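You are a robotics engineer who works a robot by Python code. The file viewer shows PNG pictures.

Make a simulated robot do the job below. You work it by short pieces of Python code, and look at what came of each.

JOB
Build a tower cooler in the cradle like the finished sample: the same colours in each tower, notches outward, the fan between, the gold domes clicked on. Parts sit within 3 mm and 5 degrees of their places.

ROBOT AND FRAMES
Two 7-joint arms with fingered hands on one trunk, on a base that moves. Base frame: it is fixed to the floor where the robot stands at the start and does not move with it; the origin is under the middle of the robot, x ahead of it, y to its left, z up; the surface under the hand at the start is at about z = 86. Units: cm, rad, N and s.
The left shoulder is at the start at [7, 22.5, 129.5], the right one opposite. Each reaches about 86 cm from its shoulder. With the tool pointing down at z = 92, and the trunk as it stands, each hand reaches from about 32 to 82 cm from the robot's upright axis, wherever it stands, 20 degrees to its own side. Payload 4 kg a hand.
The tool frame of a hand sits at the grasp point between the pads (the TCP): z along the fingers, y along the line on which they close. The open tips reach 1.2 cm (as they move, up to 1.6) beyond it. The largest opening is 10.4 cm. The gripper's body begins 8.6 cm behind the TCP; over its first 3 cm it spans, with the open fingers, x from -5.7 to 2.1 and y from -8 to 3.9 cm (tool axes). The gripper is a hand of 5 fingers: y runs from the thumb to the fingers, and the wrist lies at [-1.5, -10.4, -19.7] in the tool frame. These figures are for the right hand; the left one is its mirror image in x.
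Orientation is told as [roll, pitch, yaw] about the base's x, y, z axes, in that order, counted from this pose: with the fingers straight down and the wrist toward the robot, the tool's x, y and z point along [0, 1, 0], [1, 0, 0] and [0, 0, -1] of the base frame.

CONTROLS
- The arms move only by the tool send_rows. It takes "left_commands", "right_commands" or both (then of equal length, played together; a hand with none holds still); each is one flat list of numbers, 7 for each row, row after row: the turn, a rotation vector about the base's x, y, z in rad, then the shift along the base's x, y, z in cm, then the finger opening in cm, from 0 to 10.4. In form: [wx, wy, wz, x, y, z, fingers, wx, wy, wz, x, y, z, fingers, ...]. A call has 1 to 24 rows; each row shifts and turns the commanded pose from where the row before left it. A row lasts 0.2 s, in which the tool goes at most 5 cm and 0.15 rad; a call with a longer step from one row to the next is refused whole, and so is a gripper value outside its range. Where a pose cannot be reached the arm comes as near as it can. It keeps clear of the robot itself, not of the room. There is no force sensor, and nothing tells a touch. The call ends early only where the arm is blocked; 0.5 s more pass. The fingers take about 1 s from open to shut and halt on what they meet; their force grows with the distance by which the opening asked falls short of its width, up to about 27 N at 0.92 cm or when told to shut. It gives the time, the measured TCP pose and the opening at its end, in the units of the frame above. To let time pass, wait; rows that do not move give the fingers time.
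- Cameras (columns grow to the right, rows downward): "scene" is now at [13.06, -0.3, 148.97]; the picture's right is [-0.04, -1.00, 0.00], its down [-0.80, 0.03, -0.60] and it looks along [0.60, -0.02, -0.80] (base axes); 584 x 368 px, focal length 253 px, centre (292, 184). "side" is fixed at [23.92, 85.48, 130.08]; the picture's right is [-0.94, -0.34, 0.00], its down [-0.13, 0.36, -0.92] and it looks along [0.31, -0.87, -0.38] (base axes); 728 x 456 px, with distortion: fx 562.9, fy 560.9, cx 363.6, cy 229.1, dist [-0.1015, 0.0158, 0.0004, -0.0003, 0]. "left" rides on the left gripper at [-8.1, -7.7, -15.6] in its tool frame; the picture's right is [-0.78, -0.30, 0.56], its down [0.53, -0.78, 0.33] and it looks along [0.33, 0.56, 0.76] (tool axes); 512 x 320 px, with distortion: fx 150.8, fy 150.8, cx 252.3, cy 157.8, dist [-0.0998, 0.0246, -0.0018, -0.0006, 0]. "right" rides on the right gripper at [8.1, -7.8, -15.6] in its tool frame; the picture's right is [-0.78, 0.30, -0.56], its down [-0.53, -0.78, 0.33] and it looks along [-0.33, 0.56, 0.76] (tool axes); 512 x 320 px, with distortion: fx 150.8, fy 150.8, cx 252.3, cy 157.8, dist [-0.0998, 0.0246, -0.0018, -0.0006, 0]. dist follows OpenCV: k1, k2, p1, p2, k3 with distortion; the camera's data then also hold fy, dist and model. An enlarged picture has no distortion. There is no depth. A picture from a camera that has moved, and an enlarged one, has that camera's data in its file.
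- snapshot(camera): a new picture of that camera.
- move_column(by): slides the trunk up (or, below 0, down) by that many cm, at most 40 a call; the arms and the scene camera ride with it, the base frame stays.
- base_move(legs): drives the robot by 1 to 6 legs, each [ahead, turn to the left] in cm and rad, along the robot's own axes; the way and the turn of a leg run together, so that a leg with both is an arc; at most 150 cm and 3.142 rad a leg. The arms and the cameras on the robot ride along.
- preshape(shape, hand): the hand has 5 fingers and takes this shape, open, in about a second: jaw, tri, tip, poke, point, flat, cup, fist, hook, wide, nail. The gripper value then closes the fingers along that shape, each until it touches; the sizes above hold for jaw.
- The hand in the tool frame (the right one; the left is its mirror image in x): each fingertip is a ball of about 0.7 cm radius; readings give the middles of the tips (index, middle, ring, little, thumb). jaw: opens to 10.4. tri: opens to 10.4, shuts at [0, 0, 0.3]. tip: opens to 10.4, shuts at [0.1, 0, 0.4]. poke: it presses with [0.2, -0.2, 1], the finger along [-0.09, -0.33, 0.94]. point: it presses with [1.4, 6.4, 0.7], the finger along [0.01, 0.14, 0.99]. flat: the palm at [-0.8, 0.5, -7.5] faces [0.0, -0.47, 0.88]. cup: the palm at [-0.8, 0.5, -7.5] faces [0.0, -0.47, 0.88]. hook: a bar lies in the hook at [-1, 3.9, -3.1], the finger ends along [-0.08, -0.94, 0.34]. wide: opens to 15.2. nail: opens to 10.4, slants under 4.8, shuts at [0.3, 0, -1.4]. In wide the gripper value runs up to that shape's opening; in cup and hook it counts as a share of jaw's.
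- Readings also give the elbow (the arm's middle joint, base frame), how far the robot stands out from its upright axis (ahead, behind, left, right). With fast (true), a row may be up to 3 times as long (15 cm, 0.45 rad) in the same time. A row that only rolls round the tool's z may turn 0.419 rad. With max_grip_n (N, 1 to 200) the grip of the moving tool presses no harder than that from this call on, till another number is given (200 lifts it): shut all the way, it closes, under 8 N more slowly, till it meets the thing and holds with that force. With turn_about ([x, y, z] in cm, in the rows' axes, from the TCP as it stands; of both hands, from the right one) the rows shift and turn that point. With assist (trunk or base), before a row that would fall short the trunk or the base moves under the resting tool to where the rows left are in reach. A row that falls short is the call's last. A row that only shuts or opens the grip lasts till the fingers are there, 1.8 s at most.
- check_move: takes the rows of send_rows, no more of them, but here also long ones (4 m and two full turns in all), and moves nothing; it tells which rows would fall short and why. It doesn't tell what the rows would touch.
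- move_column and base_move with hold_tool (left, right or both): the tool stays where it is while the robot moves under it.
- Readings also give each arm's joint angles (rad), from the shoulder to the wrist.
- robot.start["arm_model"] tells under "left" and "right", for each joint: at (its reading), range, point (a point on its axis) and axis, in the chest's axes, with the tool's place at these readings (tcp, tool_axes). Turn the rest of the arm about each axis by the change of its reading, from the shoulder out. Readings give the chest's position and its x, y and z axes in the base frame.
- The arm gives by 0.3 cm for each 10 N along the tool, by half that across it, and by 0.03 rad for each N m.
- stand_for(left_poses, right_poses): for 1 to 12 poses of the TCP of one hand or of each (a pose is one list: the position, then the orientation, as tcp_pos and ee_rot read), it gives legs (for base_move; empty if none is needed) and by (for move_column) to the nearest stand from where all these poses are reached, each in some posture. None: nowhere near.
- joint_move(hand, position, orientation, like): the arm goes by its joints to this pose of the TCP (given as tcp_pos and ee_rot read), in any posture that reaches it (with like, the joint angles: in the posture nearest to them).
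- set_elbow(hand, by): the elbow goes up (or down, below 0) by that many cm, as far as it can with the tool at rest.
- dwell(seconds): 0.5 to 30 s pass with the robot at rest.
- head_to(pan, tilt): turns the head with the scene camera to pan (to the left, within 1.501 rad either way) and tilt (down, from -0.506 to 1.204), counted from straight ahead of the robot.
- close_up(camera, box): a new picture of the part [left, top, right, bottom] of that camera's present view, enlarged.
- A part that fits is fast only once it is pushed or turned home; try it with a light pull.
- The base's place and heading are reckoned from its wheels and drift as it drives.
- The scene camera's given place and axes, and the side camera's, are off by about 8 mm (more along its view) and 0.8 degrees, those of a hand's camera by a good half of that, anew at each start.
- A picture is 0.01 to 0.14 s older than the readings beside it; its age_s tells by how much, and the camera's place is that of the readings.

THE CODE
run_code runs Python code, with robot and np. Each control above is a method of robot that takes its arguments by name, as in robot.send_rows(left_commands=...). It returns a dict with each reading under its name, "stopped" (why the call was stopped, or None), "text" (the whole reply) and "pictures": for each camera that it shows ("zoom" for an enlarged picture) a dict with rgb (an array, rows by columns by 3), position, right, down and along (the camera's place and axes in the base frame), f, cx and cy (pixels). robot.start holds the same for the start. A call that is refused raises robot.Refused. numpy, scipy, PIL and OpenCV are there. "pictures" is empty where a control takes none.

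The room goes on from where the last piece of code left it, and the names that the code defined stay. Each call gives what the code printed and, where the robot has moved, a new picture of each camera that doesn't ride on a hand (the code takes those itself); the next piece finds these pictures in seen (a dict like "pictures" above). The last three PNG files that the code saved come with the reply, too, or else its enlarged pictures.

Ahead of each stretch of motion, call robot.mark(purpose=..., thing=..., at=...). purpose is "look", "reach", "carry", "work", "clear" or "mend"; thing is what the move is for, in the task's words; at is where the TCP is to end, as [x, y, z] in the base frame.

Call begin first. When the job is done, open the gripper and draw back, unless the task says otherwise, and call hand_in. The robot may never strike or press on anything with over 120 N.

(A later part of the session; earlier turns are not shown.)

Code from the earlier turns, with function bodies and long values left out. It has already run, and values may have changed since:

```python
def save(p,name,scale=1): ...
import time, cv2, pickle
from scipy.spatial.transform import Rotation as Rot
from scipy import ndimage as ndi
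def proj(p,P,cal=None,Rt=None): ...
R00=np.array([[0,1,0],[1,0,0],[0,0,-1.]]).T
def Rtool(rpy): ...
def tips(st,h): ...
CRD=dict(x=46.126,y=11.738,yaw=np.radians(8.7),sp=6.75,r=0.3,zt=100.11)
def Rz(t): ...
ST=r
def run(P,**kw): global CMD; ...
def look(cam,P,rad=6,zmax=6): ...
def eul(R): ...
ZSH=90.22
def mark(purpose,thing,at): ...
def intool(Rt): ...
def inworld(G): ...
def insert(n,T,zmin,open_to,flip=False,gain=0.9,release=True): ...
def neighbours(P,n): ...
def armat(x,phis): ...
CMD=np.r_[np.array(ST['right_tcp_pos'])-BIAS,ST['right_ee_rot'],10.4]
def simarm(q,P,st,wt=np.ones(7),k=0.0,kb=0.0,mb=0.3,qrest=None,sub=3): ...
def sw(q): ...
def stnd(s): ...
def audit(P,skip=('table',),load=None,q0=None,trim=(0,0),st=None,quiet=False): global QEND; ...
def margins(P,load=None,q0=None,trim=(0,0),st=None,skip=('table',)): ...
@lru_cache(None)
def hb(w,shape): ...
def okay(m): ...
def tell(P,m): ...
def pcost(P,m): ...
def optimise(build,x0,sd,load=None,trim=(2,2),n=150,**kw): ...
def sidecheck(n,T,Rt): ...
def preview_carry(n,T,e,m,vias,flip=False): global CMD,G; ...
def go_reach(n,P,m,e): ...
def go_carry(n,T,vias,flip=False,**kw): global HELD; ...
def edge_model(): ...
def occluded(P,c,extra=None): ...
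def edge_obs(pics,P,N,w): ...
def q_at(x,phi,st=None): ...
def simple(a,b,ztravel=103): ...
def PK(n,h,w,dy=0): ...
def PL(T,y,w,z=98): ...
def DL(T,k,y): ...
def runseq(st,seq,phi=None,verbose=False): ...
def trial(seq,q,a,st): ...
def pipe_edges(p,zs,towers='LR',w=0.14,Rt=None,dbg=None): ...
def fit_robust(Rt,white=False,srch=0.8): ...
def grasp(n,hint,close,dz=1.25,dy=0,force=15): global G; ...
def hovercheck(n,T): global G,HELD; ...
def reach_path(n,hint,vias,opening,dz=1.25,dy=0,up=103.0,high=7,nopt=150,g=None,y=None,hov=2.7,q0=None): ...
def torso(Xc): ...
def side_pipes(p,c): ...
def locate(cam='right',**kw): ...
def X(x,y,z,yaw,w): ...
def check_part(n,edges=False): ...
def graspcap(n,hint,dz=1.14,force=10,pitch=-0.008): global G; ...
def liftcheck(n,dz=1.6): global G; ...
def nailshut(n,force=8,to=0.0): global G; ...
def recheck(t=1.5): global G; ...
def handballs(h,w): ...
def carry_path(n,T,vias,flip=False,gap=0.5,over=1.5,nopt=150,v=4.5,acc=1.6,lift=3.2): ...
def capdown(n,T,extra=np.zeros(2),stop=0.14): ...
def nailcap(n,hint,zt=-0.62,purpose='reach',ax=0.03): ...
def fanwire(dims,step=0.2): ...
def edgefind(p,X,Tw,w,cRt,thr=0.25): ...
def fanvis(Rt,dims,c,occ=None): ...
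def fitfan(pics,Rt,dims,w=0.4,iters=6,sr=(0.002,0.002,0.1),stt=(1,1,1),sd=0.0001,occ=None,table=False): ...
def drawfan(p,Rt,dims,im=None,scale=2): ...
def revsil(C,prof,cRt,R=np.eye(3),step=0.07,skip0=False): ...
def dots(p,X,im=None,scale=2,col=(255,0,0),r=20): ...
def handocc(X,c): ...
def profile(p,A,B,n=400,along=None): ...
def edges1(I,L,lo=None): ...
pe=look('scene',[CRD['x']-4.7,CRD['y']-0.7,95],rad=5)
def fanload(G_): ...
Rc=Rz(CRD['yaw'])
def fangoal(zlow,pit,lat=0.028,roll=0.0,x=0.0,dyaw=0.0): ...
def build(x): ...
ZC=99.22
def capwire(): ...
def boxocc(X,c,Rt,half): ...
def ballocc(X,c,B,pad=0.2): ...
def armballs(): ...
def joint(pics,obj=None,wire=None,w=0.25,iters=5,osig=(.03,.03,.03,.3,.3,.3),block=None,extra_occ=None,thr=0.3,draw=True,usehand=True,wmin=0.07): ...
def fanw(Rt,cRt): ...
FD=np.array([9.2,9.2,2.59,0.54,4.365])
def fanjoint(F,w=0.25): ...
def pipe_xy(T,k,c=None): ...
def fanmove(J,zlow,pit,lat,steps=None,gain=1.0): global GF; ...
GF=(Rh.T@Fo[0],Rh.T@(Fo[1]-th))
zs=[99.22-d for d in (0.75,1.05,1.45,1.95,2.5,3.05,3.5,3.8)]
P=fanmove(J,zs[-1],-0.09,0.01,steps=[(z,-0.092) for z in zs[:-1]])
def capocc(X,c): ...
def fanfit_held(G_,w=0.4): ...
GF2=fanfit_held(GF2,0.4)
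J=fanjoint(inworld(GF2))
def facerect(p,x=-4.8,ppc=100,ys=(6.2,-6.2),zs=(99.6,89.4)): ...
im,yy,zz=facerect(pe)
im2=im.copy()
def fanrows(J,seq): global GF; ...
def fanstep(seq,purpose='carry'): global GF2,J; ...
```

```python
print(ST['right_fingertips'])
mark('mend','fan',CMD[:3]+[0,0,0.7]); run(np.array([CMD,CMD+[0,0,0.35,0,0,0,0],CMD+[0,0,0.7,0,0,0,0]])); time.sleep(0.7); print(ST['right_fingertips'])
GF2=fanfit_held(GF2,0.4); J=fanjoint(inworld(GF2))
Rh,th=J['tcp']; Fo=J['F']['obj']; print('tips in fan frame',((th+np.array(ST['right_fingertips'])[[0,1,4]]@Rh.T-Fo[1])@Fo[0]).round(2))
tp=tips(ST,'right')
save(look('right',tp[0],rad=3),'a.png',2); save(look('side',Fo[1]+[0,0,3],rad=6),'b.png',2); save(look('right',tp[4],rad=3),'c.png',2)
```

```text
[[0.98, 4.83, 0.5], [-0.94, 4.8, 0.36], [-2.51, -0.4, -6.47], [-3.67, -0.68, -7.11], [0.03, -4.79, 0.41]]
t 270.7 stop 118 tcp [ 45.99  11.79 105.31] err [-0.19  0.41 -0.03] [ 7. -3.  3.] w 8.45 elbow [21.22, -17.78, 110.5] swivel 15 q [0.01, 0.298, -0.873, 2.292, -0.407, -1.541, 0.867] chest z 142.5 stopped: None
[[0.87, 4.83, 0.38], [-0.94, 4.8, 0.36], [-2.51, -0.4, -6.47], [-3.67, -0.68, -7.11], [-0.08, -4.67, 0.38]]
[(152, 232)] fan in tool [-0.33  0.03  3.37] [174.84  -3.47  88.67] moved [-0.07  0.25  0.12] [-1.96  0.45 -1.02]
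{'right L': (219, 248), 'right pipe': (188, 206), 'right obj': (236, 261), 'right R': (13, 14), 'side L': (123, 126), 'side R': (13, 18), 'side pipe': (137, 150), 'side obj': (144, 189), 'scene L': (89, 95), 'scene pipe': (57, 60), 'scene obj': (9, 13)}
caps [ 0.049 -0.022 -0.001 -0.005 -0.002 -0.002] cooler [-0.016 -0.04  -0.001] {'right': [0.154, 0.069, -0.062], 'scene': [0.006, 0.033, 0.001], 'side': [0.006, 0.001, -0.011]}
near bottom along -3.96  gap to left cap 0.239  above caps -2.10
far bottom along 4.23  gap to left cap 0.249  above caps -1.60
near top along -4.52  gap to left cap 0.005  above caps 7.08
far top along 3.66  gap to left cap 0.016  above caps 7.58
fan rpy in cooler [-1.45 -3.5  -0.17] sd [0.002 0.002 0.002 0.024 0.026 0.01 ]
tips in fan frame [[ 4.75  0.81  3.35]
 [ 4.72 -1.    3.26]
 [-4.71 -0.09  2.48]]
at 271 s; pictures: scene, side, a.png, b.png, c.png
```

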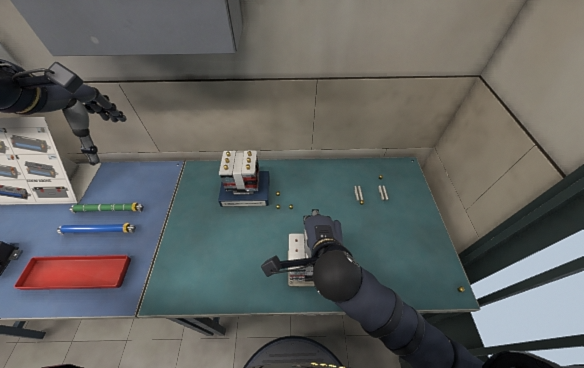

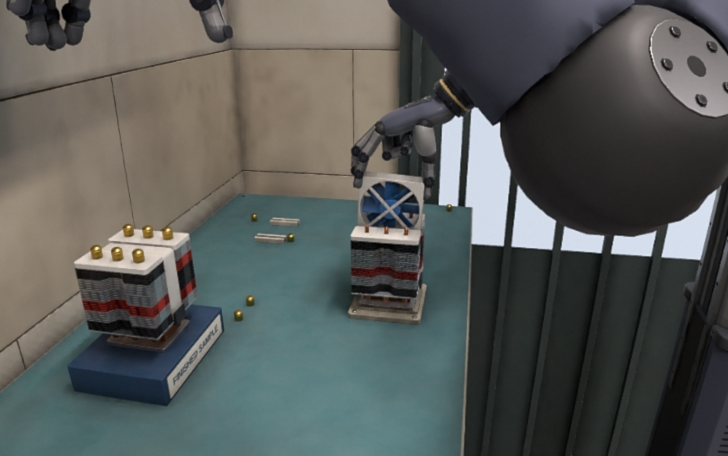

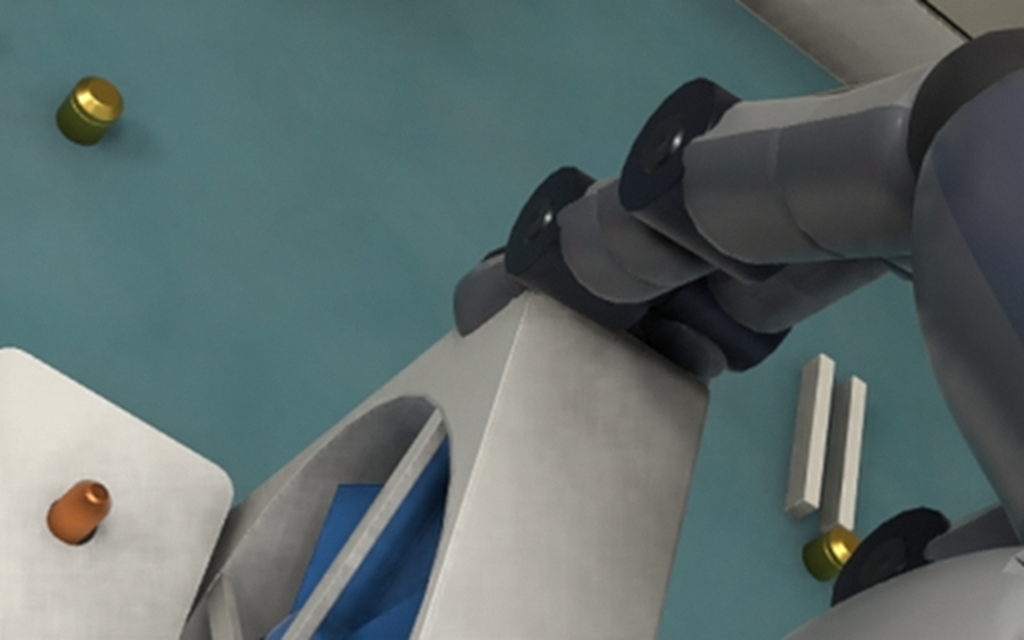

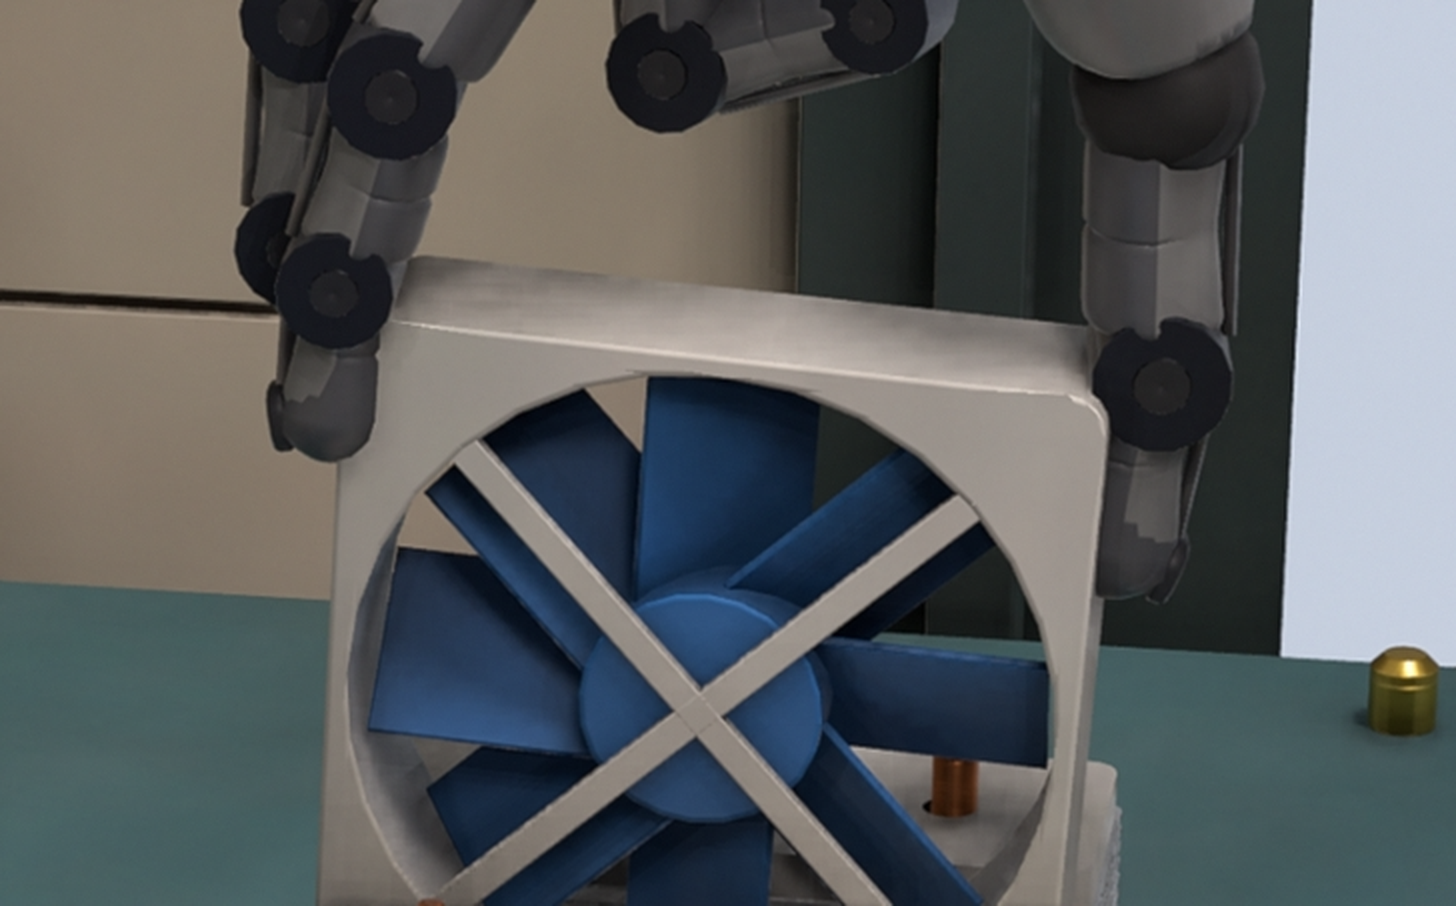

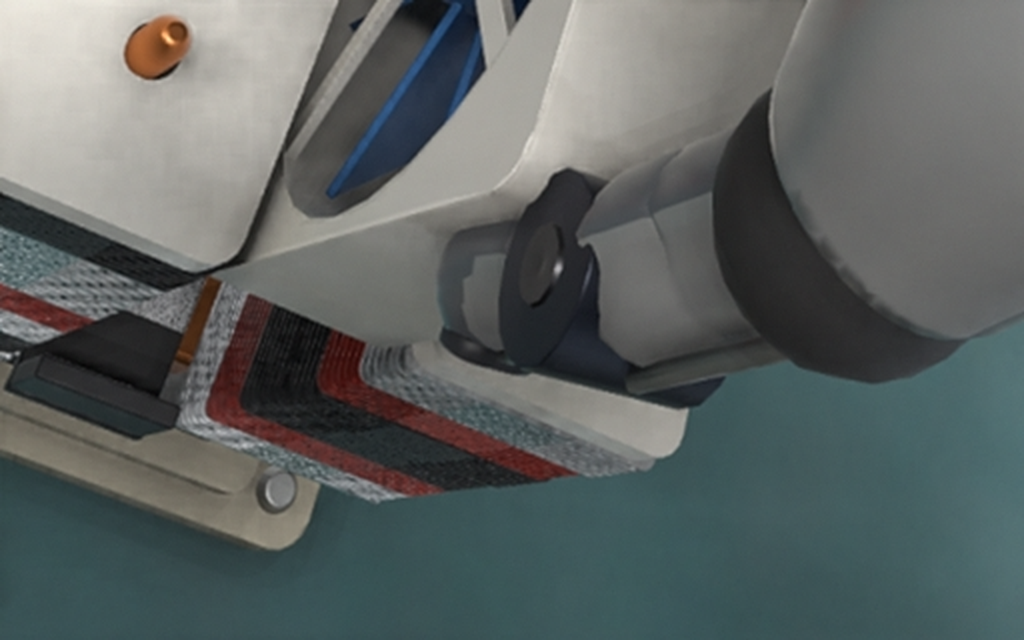

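```python
fanstep([(1.85,0.24,-1.45,-3.5,0.1),(1.6,0.2,-1.3,-3.5,0.05),(1.6,0.12,-1.0,-3.5,0.0),(1.6,0.05,-0.8,-3.5,0.0)],'mend'); print(ST['right_fingertips'])
```

```text
[[ 46.181  11.382 105.343   0.029  -0.145   0.145   8.   ]
 [ 46.037  11.464 105.826   0.041  -0.145   0.145   8.   ]]
t 271.7 stop 119 tcp [ 45.92  11.9  105.74] err [-0.12  0.44 -0.09] [ 3. -4.  0.] w 8.42 elbow [21.22, -17.78, 110.5] swivel 15 q [0.009, 0.297, -0.871, 2.306, -0.403, -1.548, 0.866] chest z 142.51 stopped: None
[(172, 196)] fan in tool [-0.14 -0.24  3.29] [176.49  -4.9   89.97] moved [-0.   -0.05  0.04] [-0.07 -0.12 -0.03]
{'right L': (225, 249), 'right pipe': (182, 200), 'right obj': (229, 265), 'right R': (15, 18), 'side L': (126, 126), 'side R': (13, 18), 'side pipe': (111, 150), 'side obj': (142, 197), 'scene L': (86, 93), 'scene pipe': (57, 60), 'scene obj': (8, 13)}
caps [ 0.05  -0.028  0.    -0.002 -0.014 -0.   ] cooler [-0.015 -0.037 -0.001] {'right': [0.105, 0.004, 0.007], 'scene': [0.006, 0.032, 0.002], 'side': [0.004, 0.005, -0.0]}
near bottom along -4.13  gap to left cap 0.152  above caps -1.59
far bottom along 4.05  gap to left cap 0.177  above caps -1.08
near top along -4.70  gap to left cap -0.087  above caps 7.59
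far top along 3.48  gap to left cap -0.062  above caps 8.10
fan rpy in cooler [-1.47 -3.55 -0.23] sd [0.002 0.002 0.002 0.024 0.026 0.01 ]
[[0.87, 4.83, 0.38], [-0.94, 4.8, 0.36], [-2.51, -0.4, -6.47], [-3.67, -0.68, -7.11], [-0.09, -4.78, 0.45]]
at 272 s; pictures: scene, side, a.png, b.png
```

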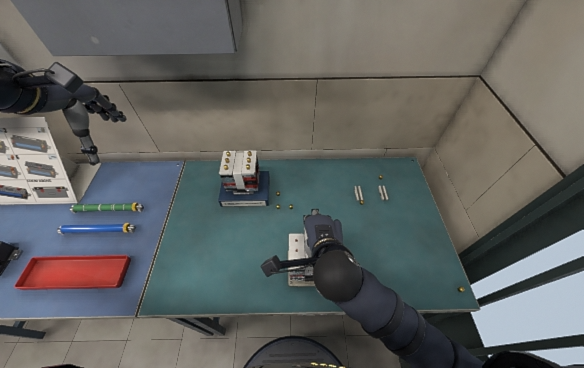

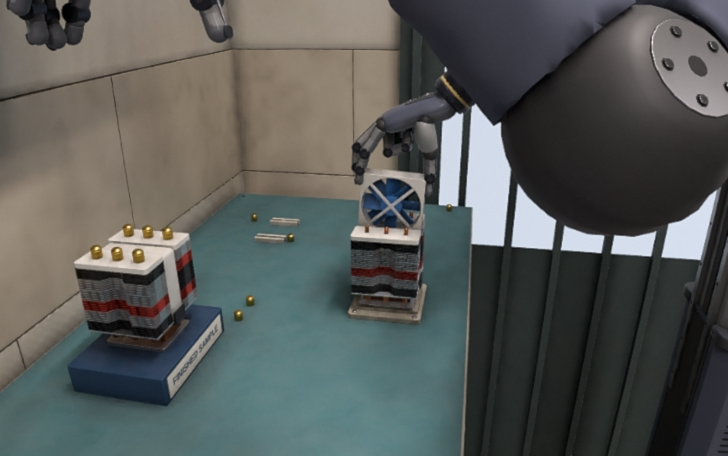

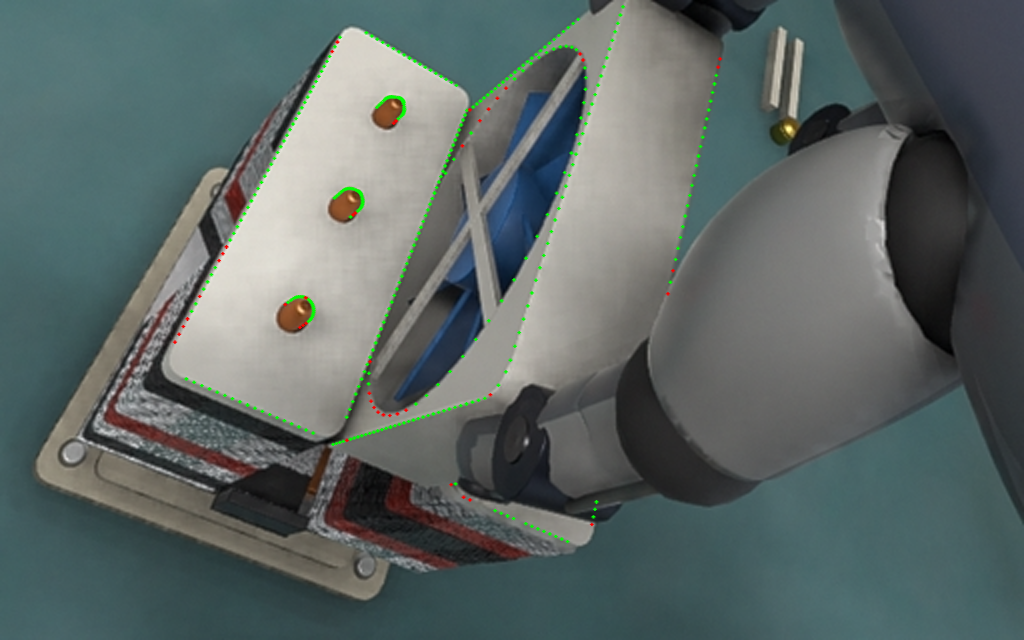

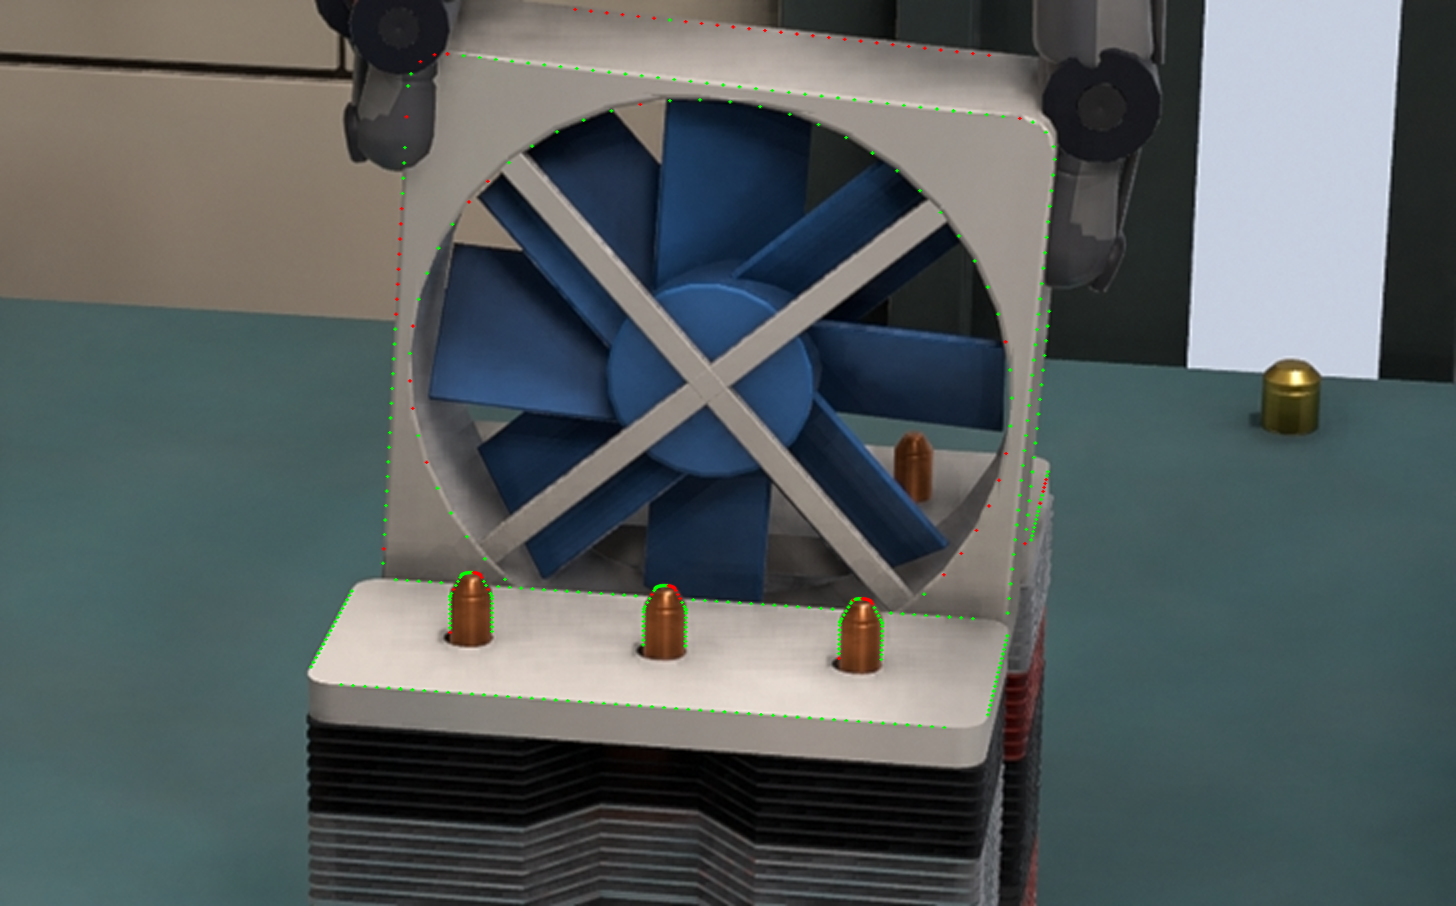

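```python
fanstep([(1.65,0.08,-1.3,-3.5,0.0),(1.8,0.02,-1.1,-3.5,0.0),(1.88,0.015,-1.1,-3.5,0.0)],'mend')
```

```text
[[ 46.037  11.464 105.826   0.041  -0.145   0.145   8.   ]
 [ 46.077  11.568 105.521   0.047  -0.144   0.148   8.   ]]
t 272.5 stop 120 tcp [ 46.1   12.24 105.5 ] err [ 0.02  0.67 -0.02] [ 5. -2.  6.] w 8.42 elbow [21.55, -17.98, 110.52] swivel 15 q [0.007, 0.302, -0.867, 2.299, -0.391, -1.529, 0.869] chest z 142.51 stopped: None
[(164, 175)] fan in tool [-0.2  -0.22  3.28] [175.59  -4.89  89.9 ] moved [-0.06  0.03  0.05] [-0.13 -0.7  -0.18]
{'right L': (136, 155), 'right pipe': (176, 200), 'right obj': (221, 252), 'right R': (17, 22), 'side L': (87, 91), 'side R': (11, 18), 'side pipe': (130, 150), 'side obj': (172, 201), 'scene L': (46, 54), 'scene pipe': (54, 60), 'scene obj': (10, 14)}
caps [ 0.046  0.039 -0.003 -0.003  0.002 -0.002] cooler [-0.012 -0.039 -0.001] {'right': [-0.047, -0.15, -0.02], 'scene': [0.008, 0.035, 0.013], 'side': [0.007, 0.013, -0.01]}
near bottom along -4.07  gap to left cap 0.108  above caps -1.86
far bottom along 4.11  gap to left cap 0.048  above caps -1.35
near top along -4.65  gap to left cap -0.161  above caps 7.32
far top along 3.54  gap to left cap -0.221  above caps 7.83
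fan rpy in cooler [-1.7  -3.57  0.18] sd [0.002 0.002 0.002 0.024 0.026 0.009]
at 273 s; pictures: scene, side, a.png, b.png
```

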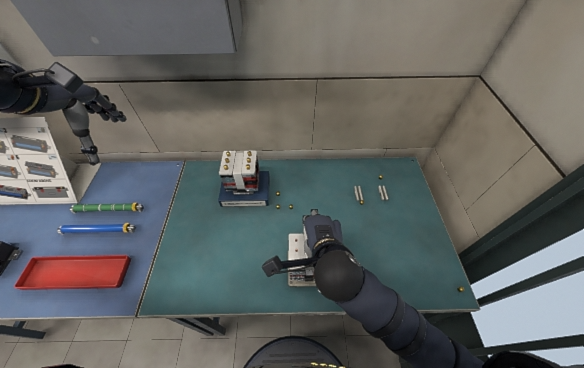

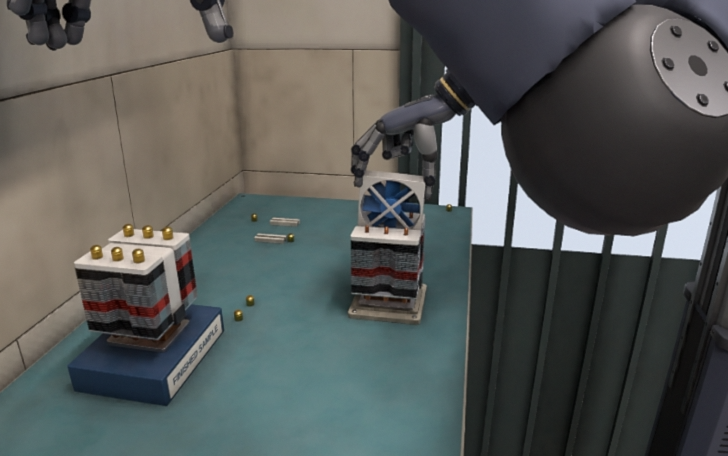

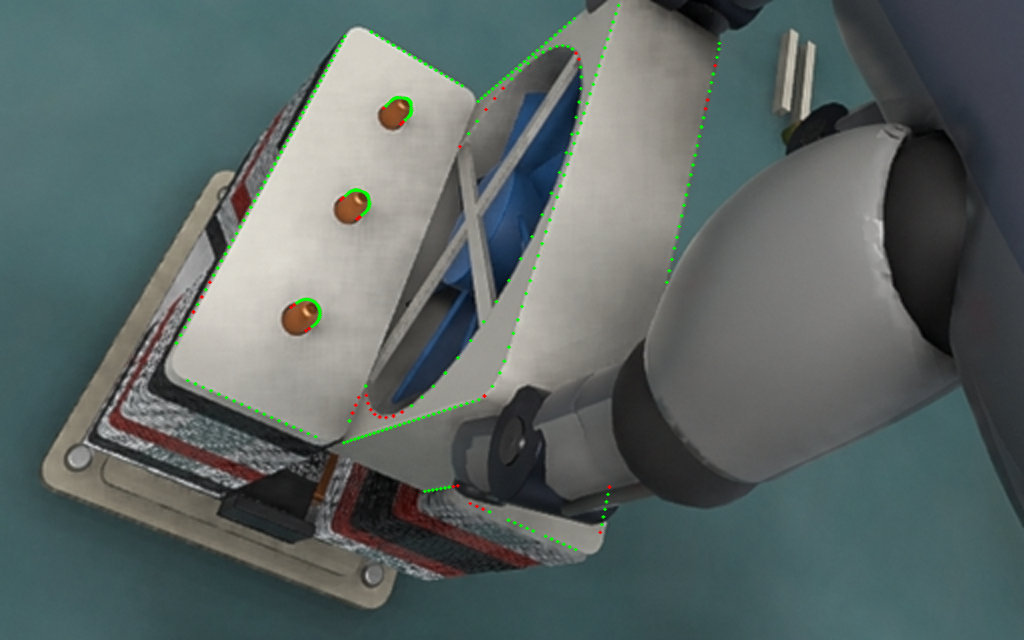

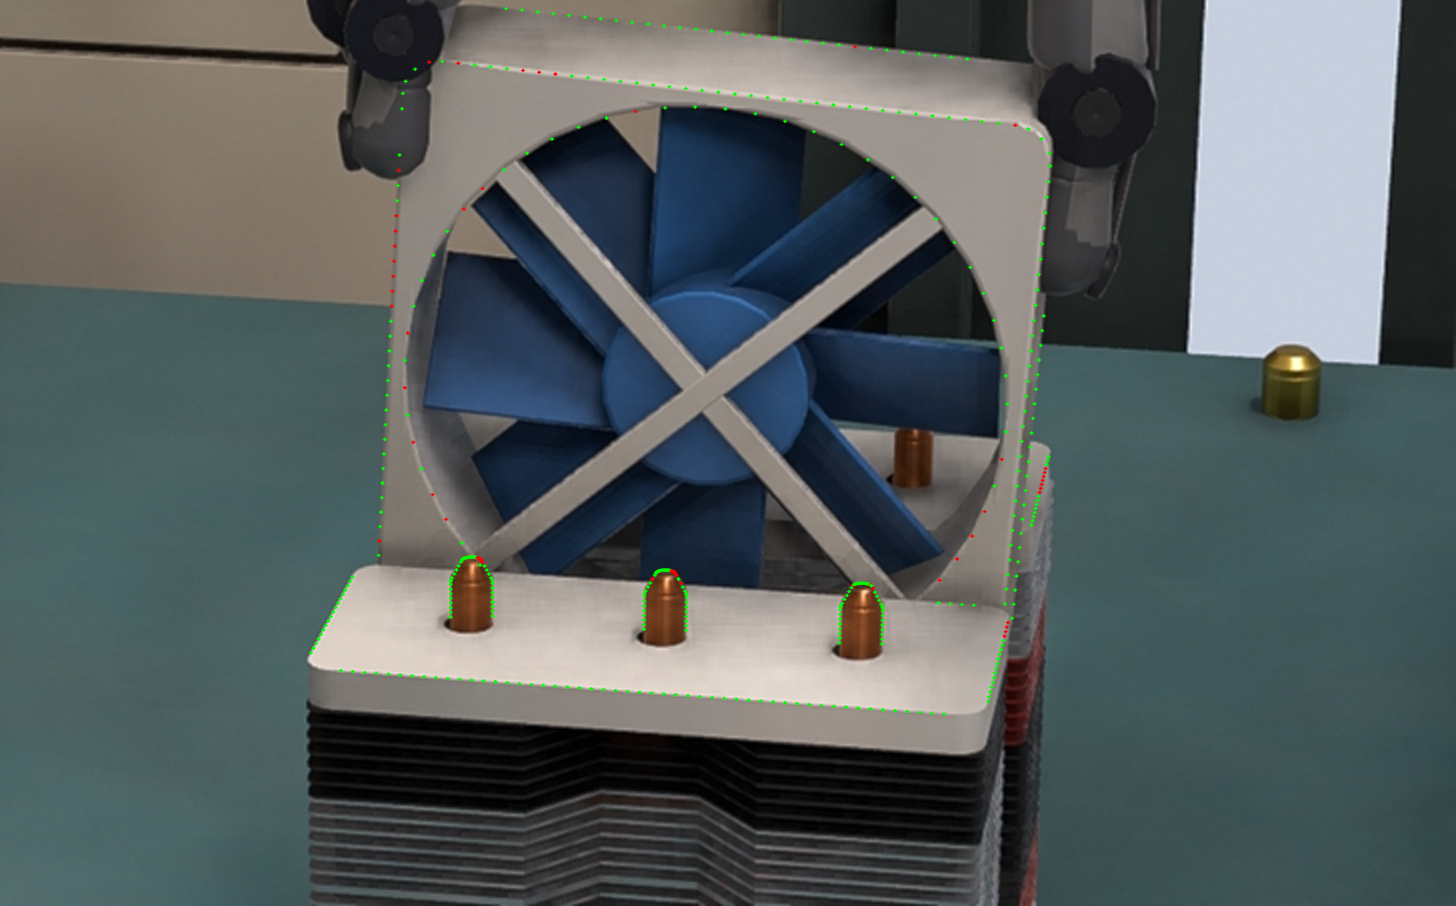

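```python
def refframe(J):
    R=Rz(CRD['yaw']+J['x'][14]); return R,np.r_[J['F']['L',0][1][:2],ZC]+R@[0,-0.053,0]
def fanjoint(F,w=0.25):
    pics=[look('right',[CRD['x'],CRD['y']+3,99.5],rad=5),look('right',F[1]+[0,0,2],rad=8),look('side',[CRD['x'],CRD['y'],max(F[1][2]-1,99)],rad=11),look('scene',[CRD['x']-1,CRD['y']+1,100],rad=5)]
    J=joint(pics,F,fanw,w=w,block=lambda X,c,o:boxocc(X,c,o,(4.6,1.25,4.6))); R,t=J['F']['obj']; J['pics']=pics; J['F']['L']=RL,tL=refframe(J)
    for nm,v in (('near bottom',[-4.1,1.295,-4.6]),('far bottom',[4.1,1.295,-4.6]),('near top',[-4.1,1.295,4.6]),('far top',[4.1,1.295,4.6])):
        q=RL.T@(t+R@v-tL); print(nm,'along %.2f  gap %.3f  above caps %.2f'%(q[0],-2-q[1],q[2]))
    print('fan rpy in cooler',eul(RL.T@R)); return J
def fandown(ds,purpose='carry',d6=None):
    global J,GF2,GF
    Rh,th=J['tcp']; Fo=J['F']['obj']; GF=(Rh.T@Fo[0],Rh.T@(Fo[1]-th))
    P=np.array([CMD]+[CMD-[0,0,d,0,0,0,0] for d in ds]); mark(purpose,'fan',P[-1]); run(P); time.sleep(0.7)
    GF2=fanfit_held(GF,0.3); J=fanjoint(inworld(GF2)); save(J['ims'][1],'a.png'); save(J['ims'][2],'b.png')
fandown([0.15,0.35,0.6],'mend')
```

```text
t 273.4 stop 121 tcp [ 46.06  12.   105.09] err [-0.02  0.43  0.17] [ 6. -6.  6.] w 8.42 elbow [21.14, -18.16, 110.69] swivel 15 q [0.002, 0.305, -0.864, 2.292, -0.393, -1.515, 0.874] chest z 142.52 stopped: None
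[(153, 173)] fan in tool [-0.14 -0.23  3.22] [176.66  -5.3   89.84] moved [ 0.04  0.02 -0.01] [ 0.37  1.02 -0.11]
{'right L': (206, 247), 'right pipe': (196, 206), 'right obj': (217, 251), 'right R': (18, 24), 'side L': (126, 126), 'side R': (6, 18), 'side pipe': (144, 150), 'side obj': (147, 193), 'scene L': (93, 93), 'scene pipe': (56, 60), 'scene obj': (13, 20)}
caps [ 0.044  0.072  0.    -0.123 -0.011  0.003] cooler [-0.014 -0.042 -0.   ] {'right': [0.046, -0.001, 0.054], 'scene': [0.004, 0.037, -0.0], 'side': [0.008, 0.005, -0.016]}
near bottom along -4.04  gap -0.054  above caps -2.06
far bottom along 4.15  gap -0.093  above caps -1.59
near top along -4.57  gap -0.115  above caps 7.12
far top along 3.62  gap -0.154  above caps 7.59
fan rpy in cooler [-0.4  -3.31  0.27]
at 273 s; pictures: scene, side, a.png, b.png
```

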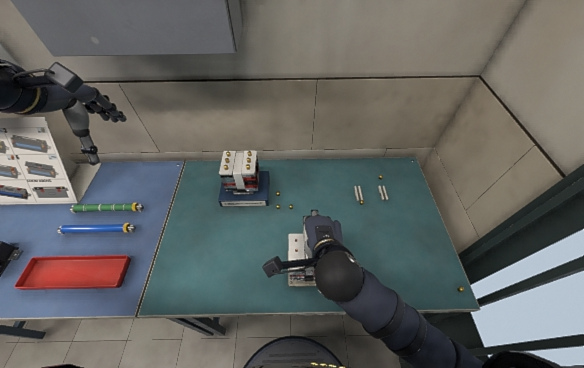

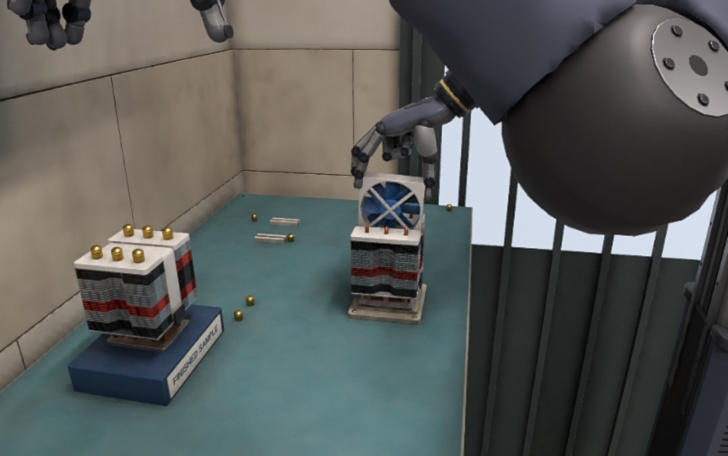

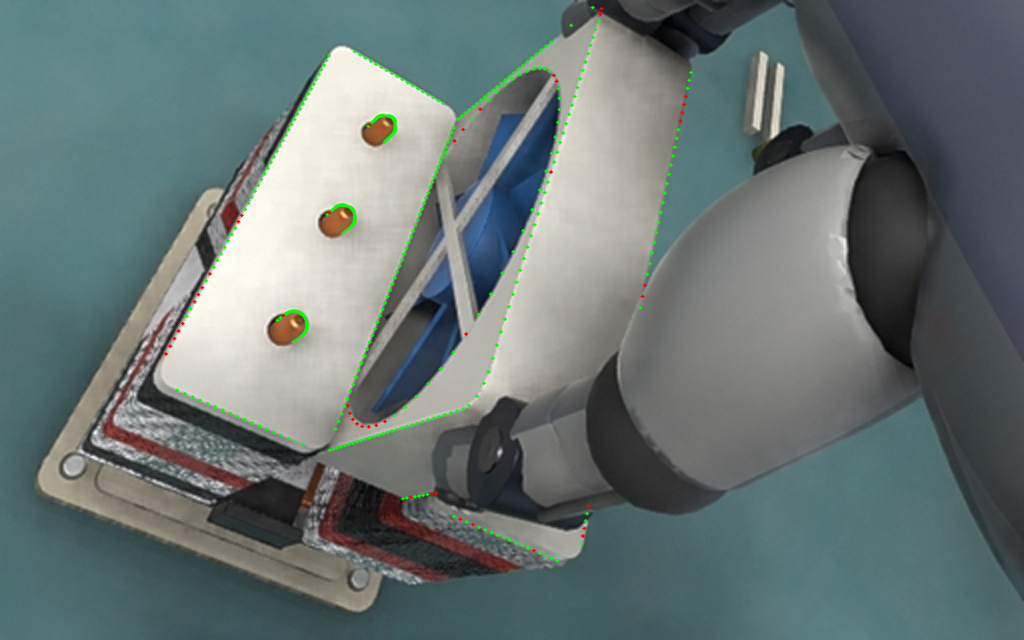

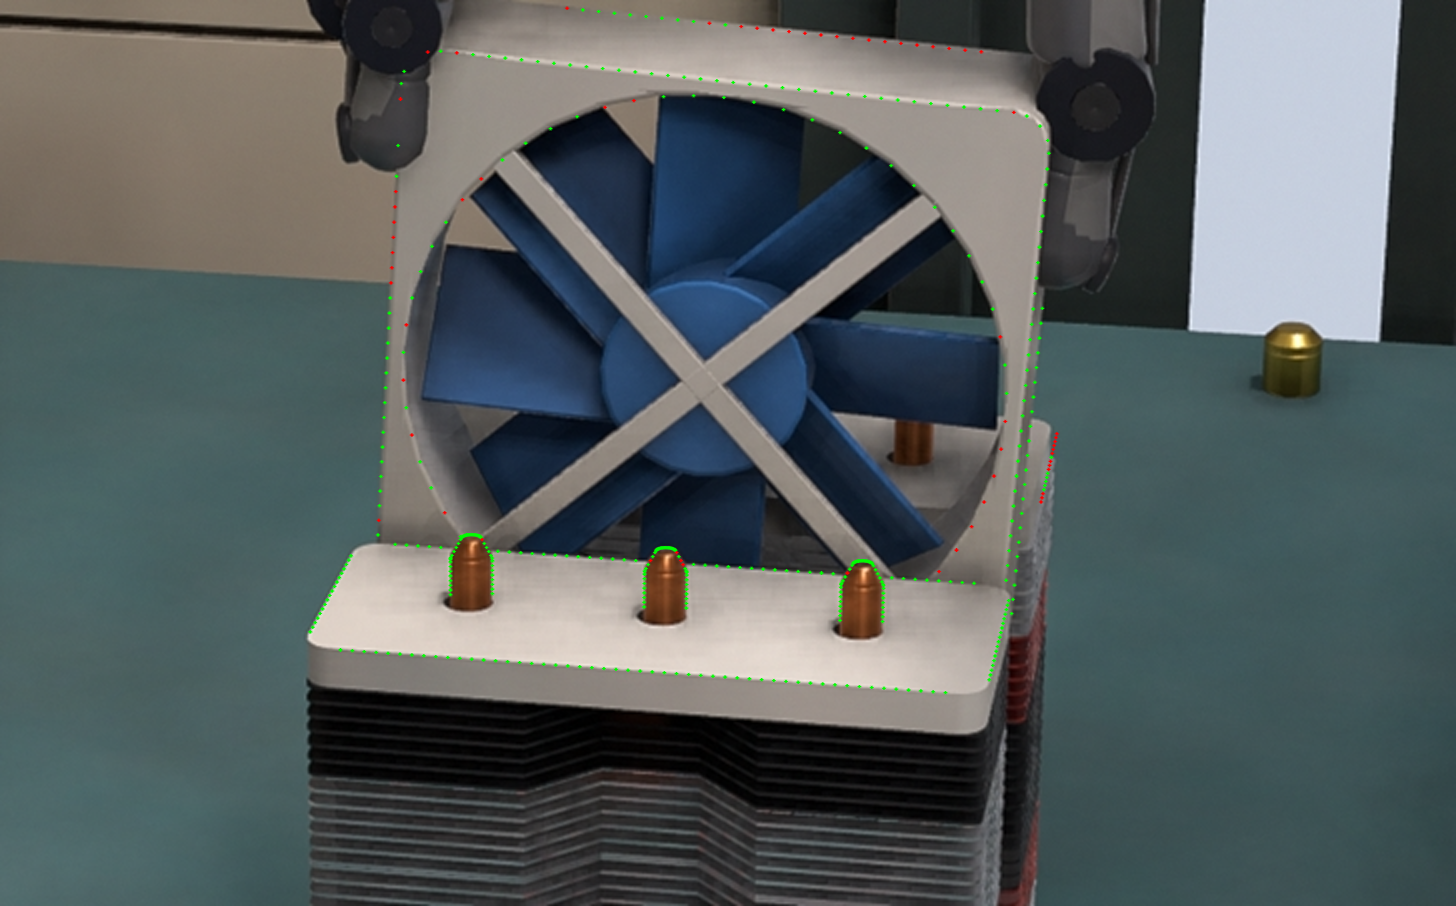

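```python
fanstep([(2.05,-0.054,-1.2,-3.3,0.05),(2.05,-0.04,-2.0,-3.3,0.05),(2.05,-0.015,-2.8,-3.3,0.05),(2.08,0.005,-3.4,-3.3,0.05),(2.15,0.02,-3.7,-3.3,0.05)],'mend')
```

```text
[[ 46.077  11.568 104.921   0.047  -0.144   0.148   8.   ]
 [ 46.014  11.921 104.897  -0.011  -0.145   0.148   8.   ]]
t 274.5 stop 122 tcp [ 45.95  12.33 105.2 ] err [-0.06  0.41  0.3 ] [10.  0. -2.] w 8.41 elbow [21.59, -16.87, 110.35] swivel 13 q [0.021, 0.264, -0.897, 2.267, -0.449, -1.576, 0.848] chest z 142.51 stopped: None
[(150, 172)] fan in tool [-0.17 -0.22  3.23] [176.99  -5.3   89.56] moved [-0.05  0.05  0.09] [-0.06  0.38 -0.41]
{'right L': (238, 246), 'right pipe': (194, 206), 'right obj': (206, 253), 'right R': (15, 18), 'side L': (121, 124), 'side R': (17, 17), 'side pipe': (144, 150), 'side obj': (172, 200), 'scene L': (52, 52), 'scene pipe': (56, 60)}
caps [ 0.027  0.069 -0.007 -0.001 -0.013 -0.001] cooler [-0.029 -0.024 -0.001] {'right': [0.035, 0.062, 0.028], 'scene': [0.016, 0.019, 0.006], 'side': [0.011, 0.001, -0.013]}
near bottom along -4.08  gap 0.016  above caps -2.05
far bottom along 4.11  gap 0.022  above caps -1.63
near top along -4.55  gap -0.543  above caps 7.12
far top along 3.64  gap -0.537  above caps 7.54
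fan rpy in cooler [-3.48 -2.98 -0.04]
at 274 s; pictures: scene, side, a.png, b.png
```

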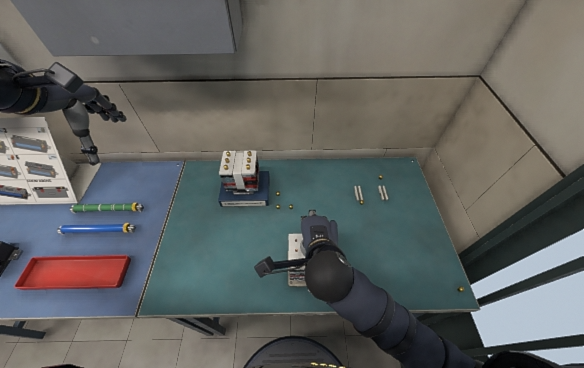

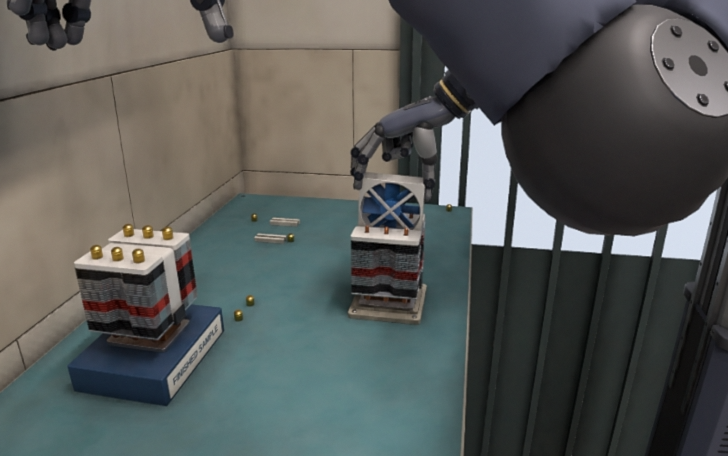

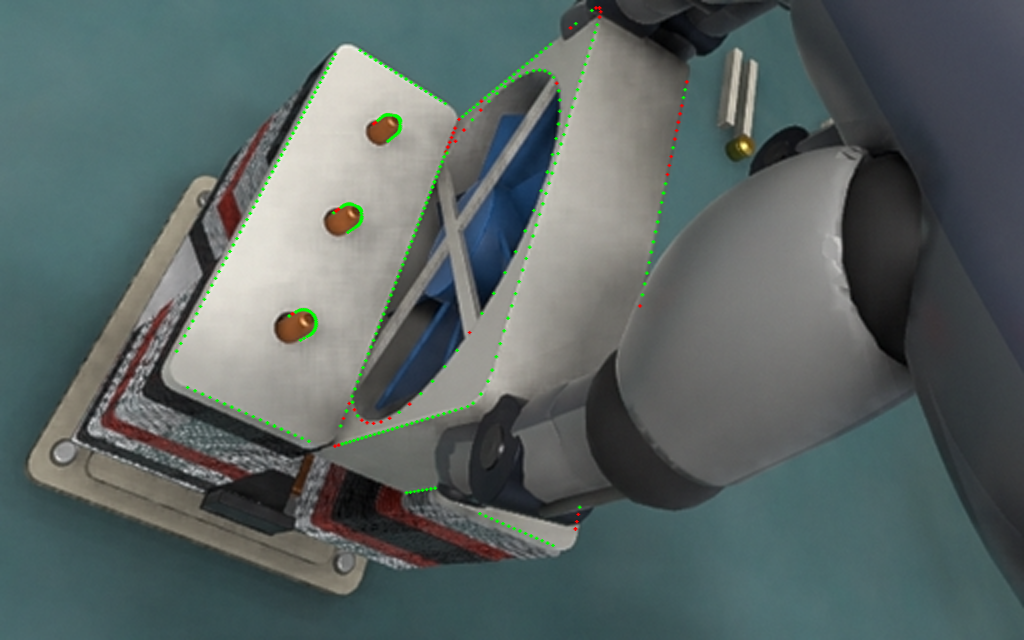

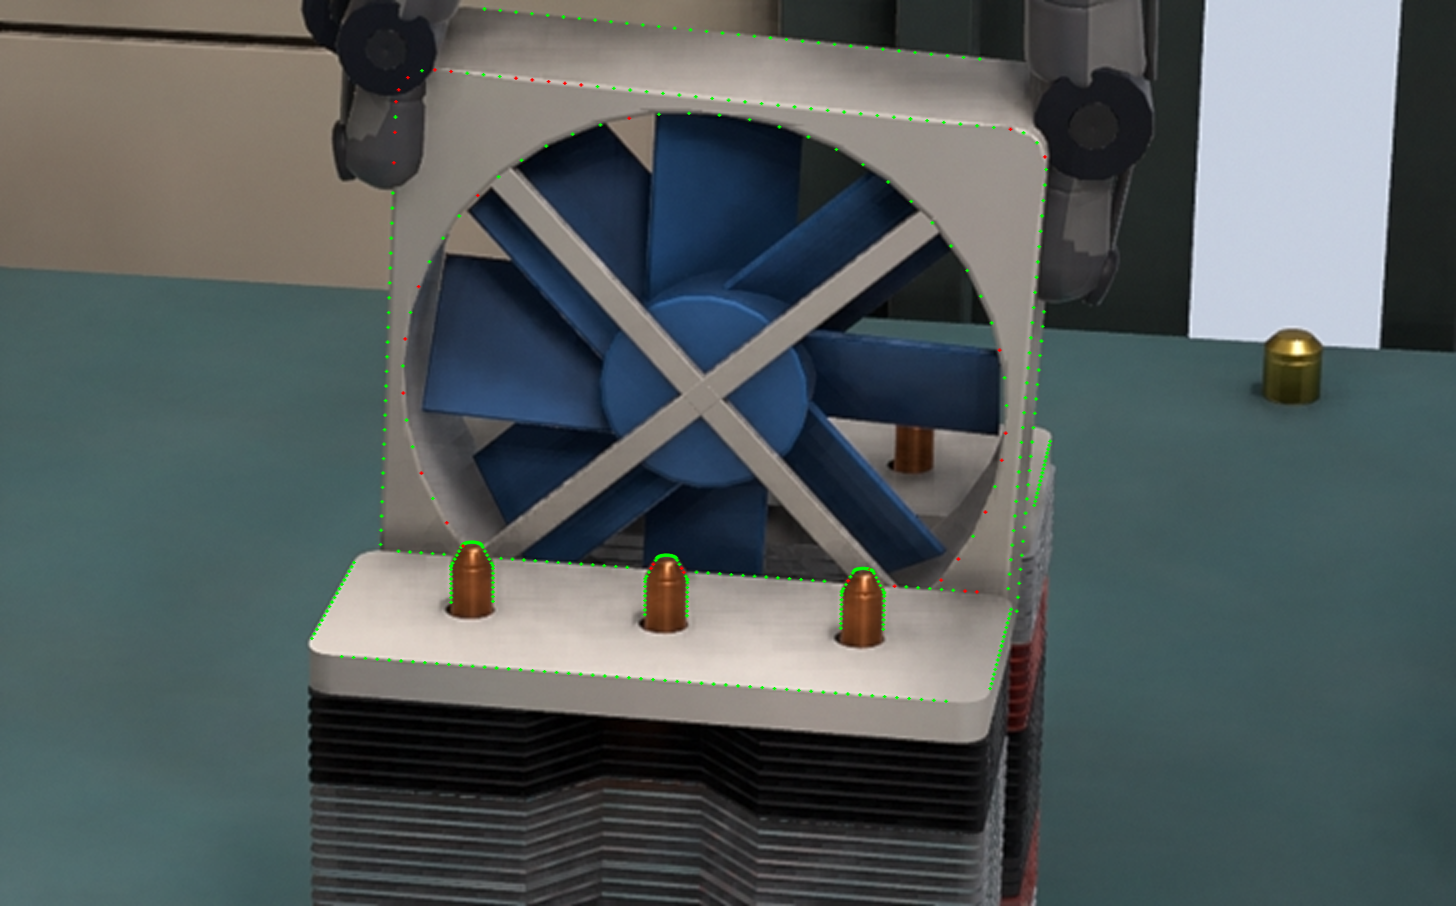

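```python
fanstep([(1.97,0.03,-3.9,-3.0,0.02),(1.97,0.045,-4.3,-3.0,0.02),(1.99,0.055,-4.6,-3.0,0.02)],'mend')
```

```text
[[ 46.014  11.921 104.897  -0.011  -0.145   0.148   8.   ]
 [ 45.998  12.037 104.976  -0.03   -0.145   0.151   8.   ]]
t 275.5 stop 123 tcp [ 45.94  12.49 104.92] err [-0.06  0.45 -0.06] [-0. -2.  4.] w 8.43 elbow [21.87, -16.52, 110.01] swivel 13 q [0.028, 0.255, -0.913, 2.251, -0.471, -1.588, 0.838] chest z 142.5 stopped: None
[(149, 171)] fan in tool [-0.14 -0.24  3.24] [175.66  -4.83  90.74] moved [ 0.02 -0.02  0.05] [-0.47 -1.16  1.03]
{'right L': (246, 246), 'right pipe': (205, 216), 'right obj': (215, 249), 'right R': (16, 18), 'side L': (123, 123), 'side R': (18, 18), 'side pipe': (130, 150), 'side obj': (176, 194), 'scene L': (49, 49), 'scene pipe': (48, 51)}
caps [ 0.043  0.029 -0.02   0.005 -0.016  0.001] cooler [-0.024 -0.032 -0.   ] {'right': [0.05, 0.023, -0.048], 'scene': [0.014, 0.035, 0.002], 'side': [0.007, -0.004, -0.012]}
near bottom along -4.02  gap 0.141  above caps -2.52
far bottom along 4.17  gap 0.250  above caps -2.05
near top along -4.54  gap -0.849  above caps 6.61
far top along 3.65  gap -0.740  above caps 7.08
fan rpy in cooler [-6.13 -3.33 -0.76]
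at 275 s; pictures: scene, side, a.png, b.png
```

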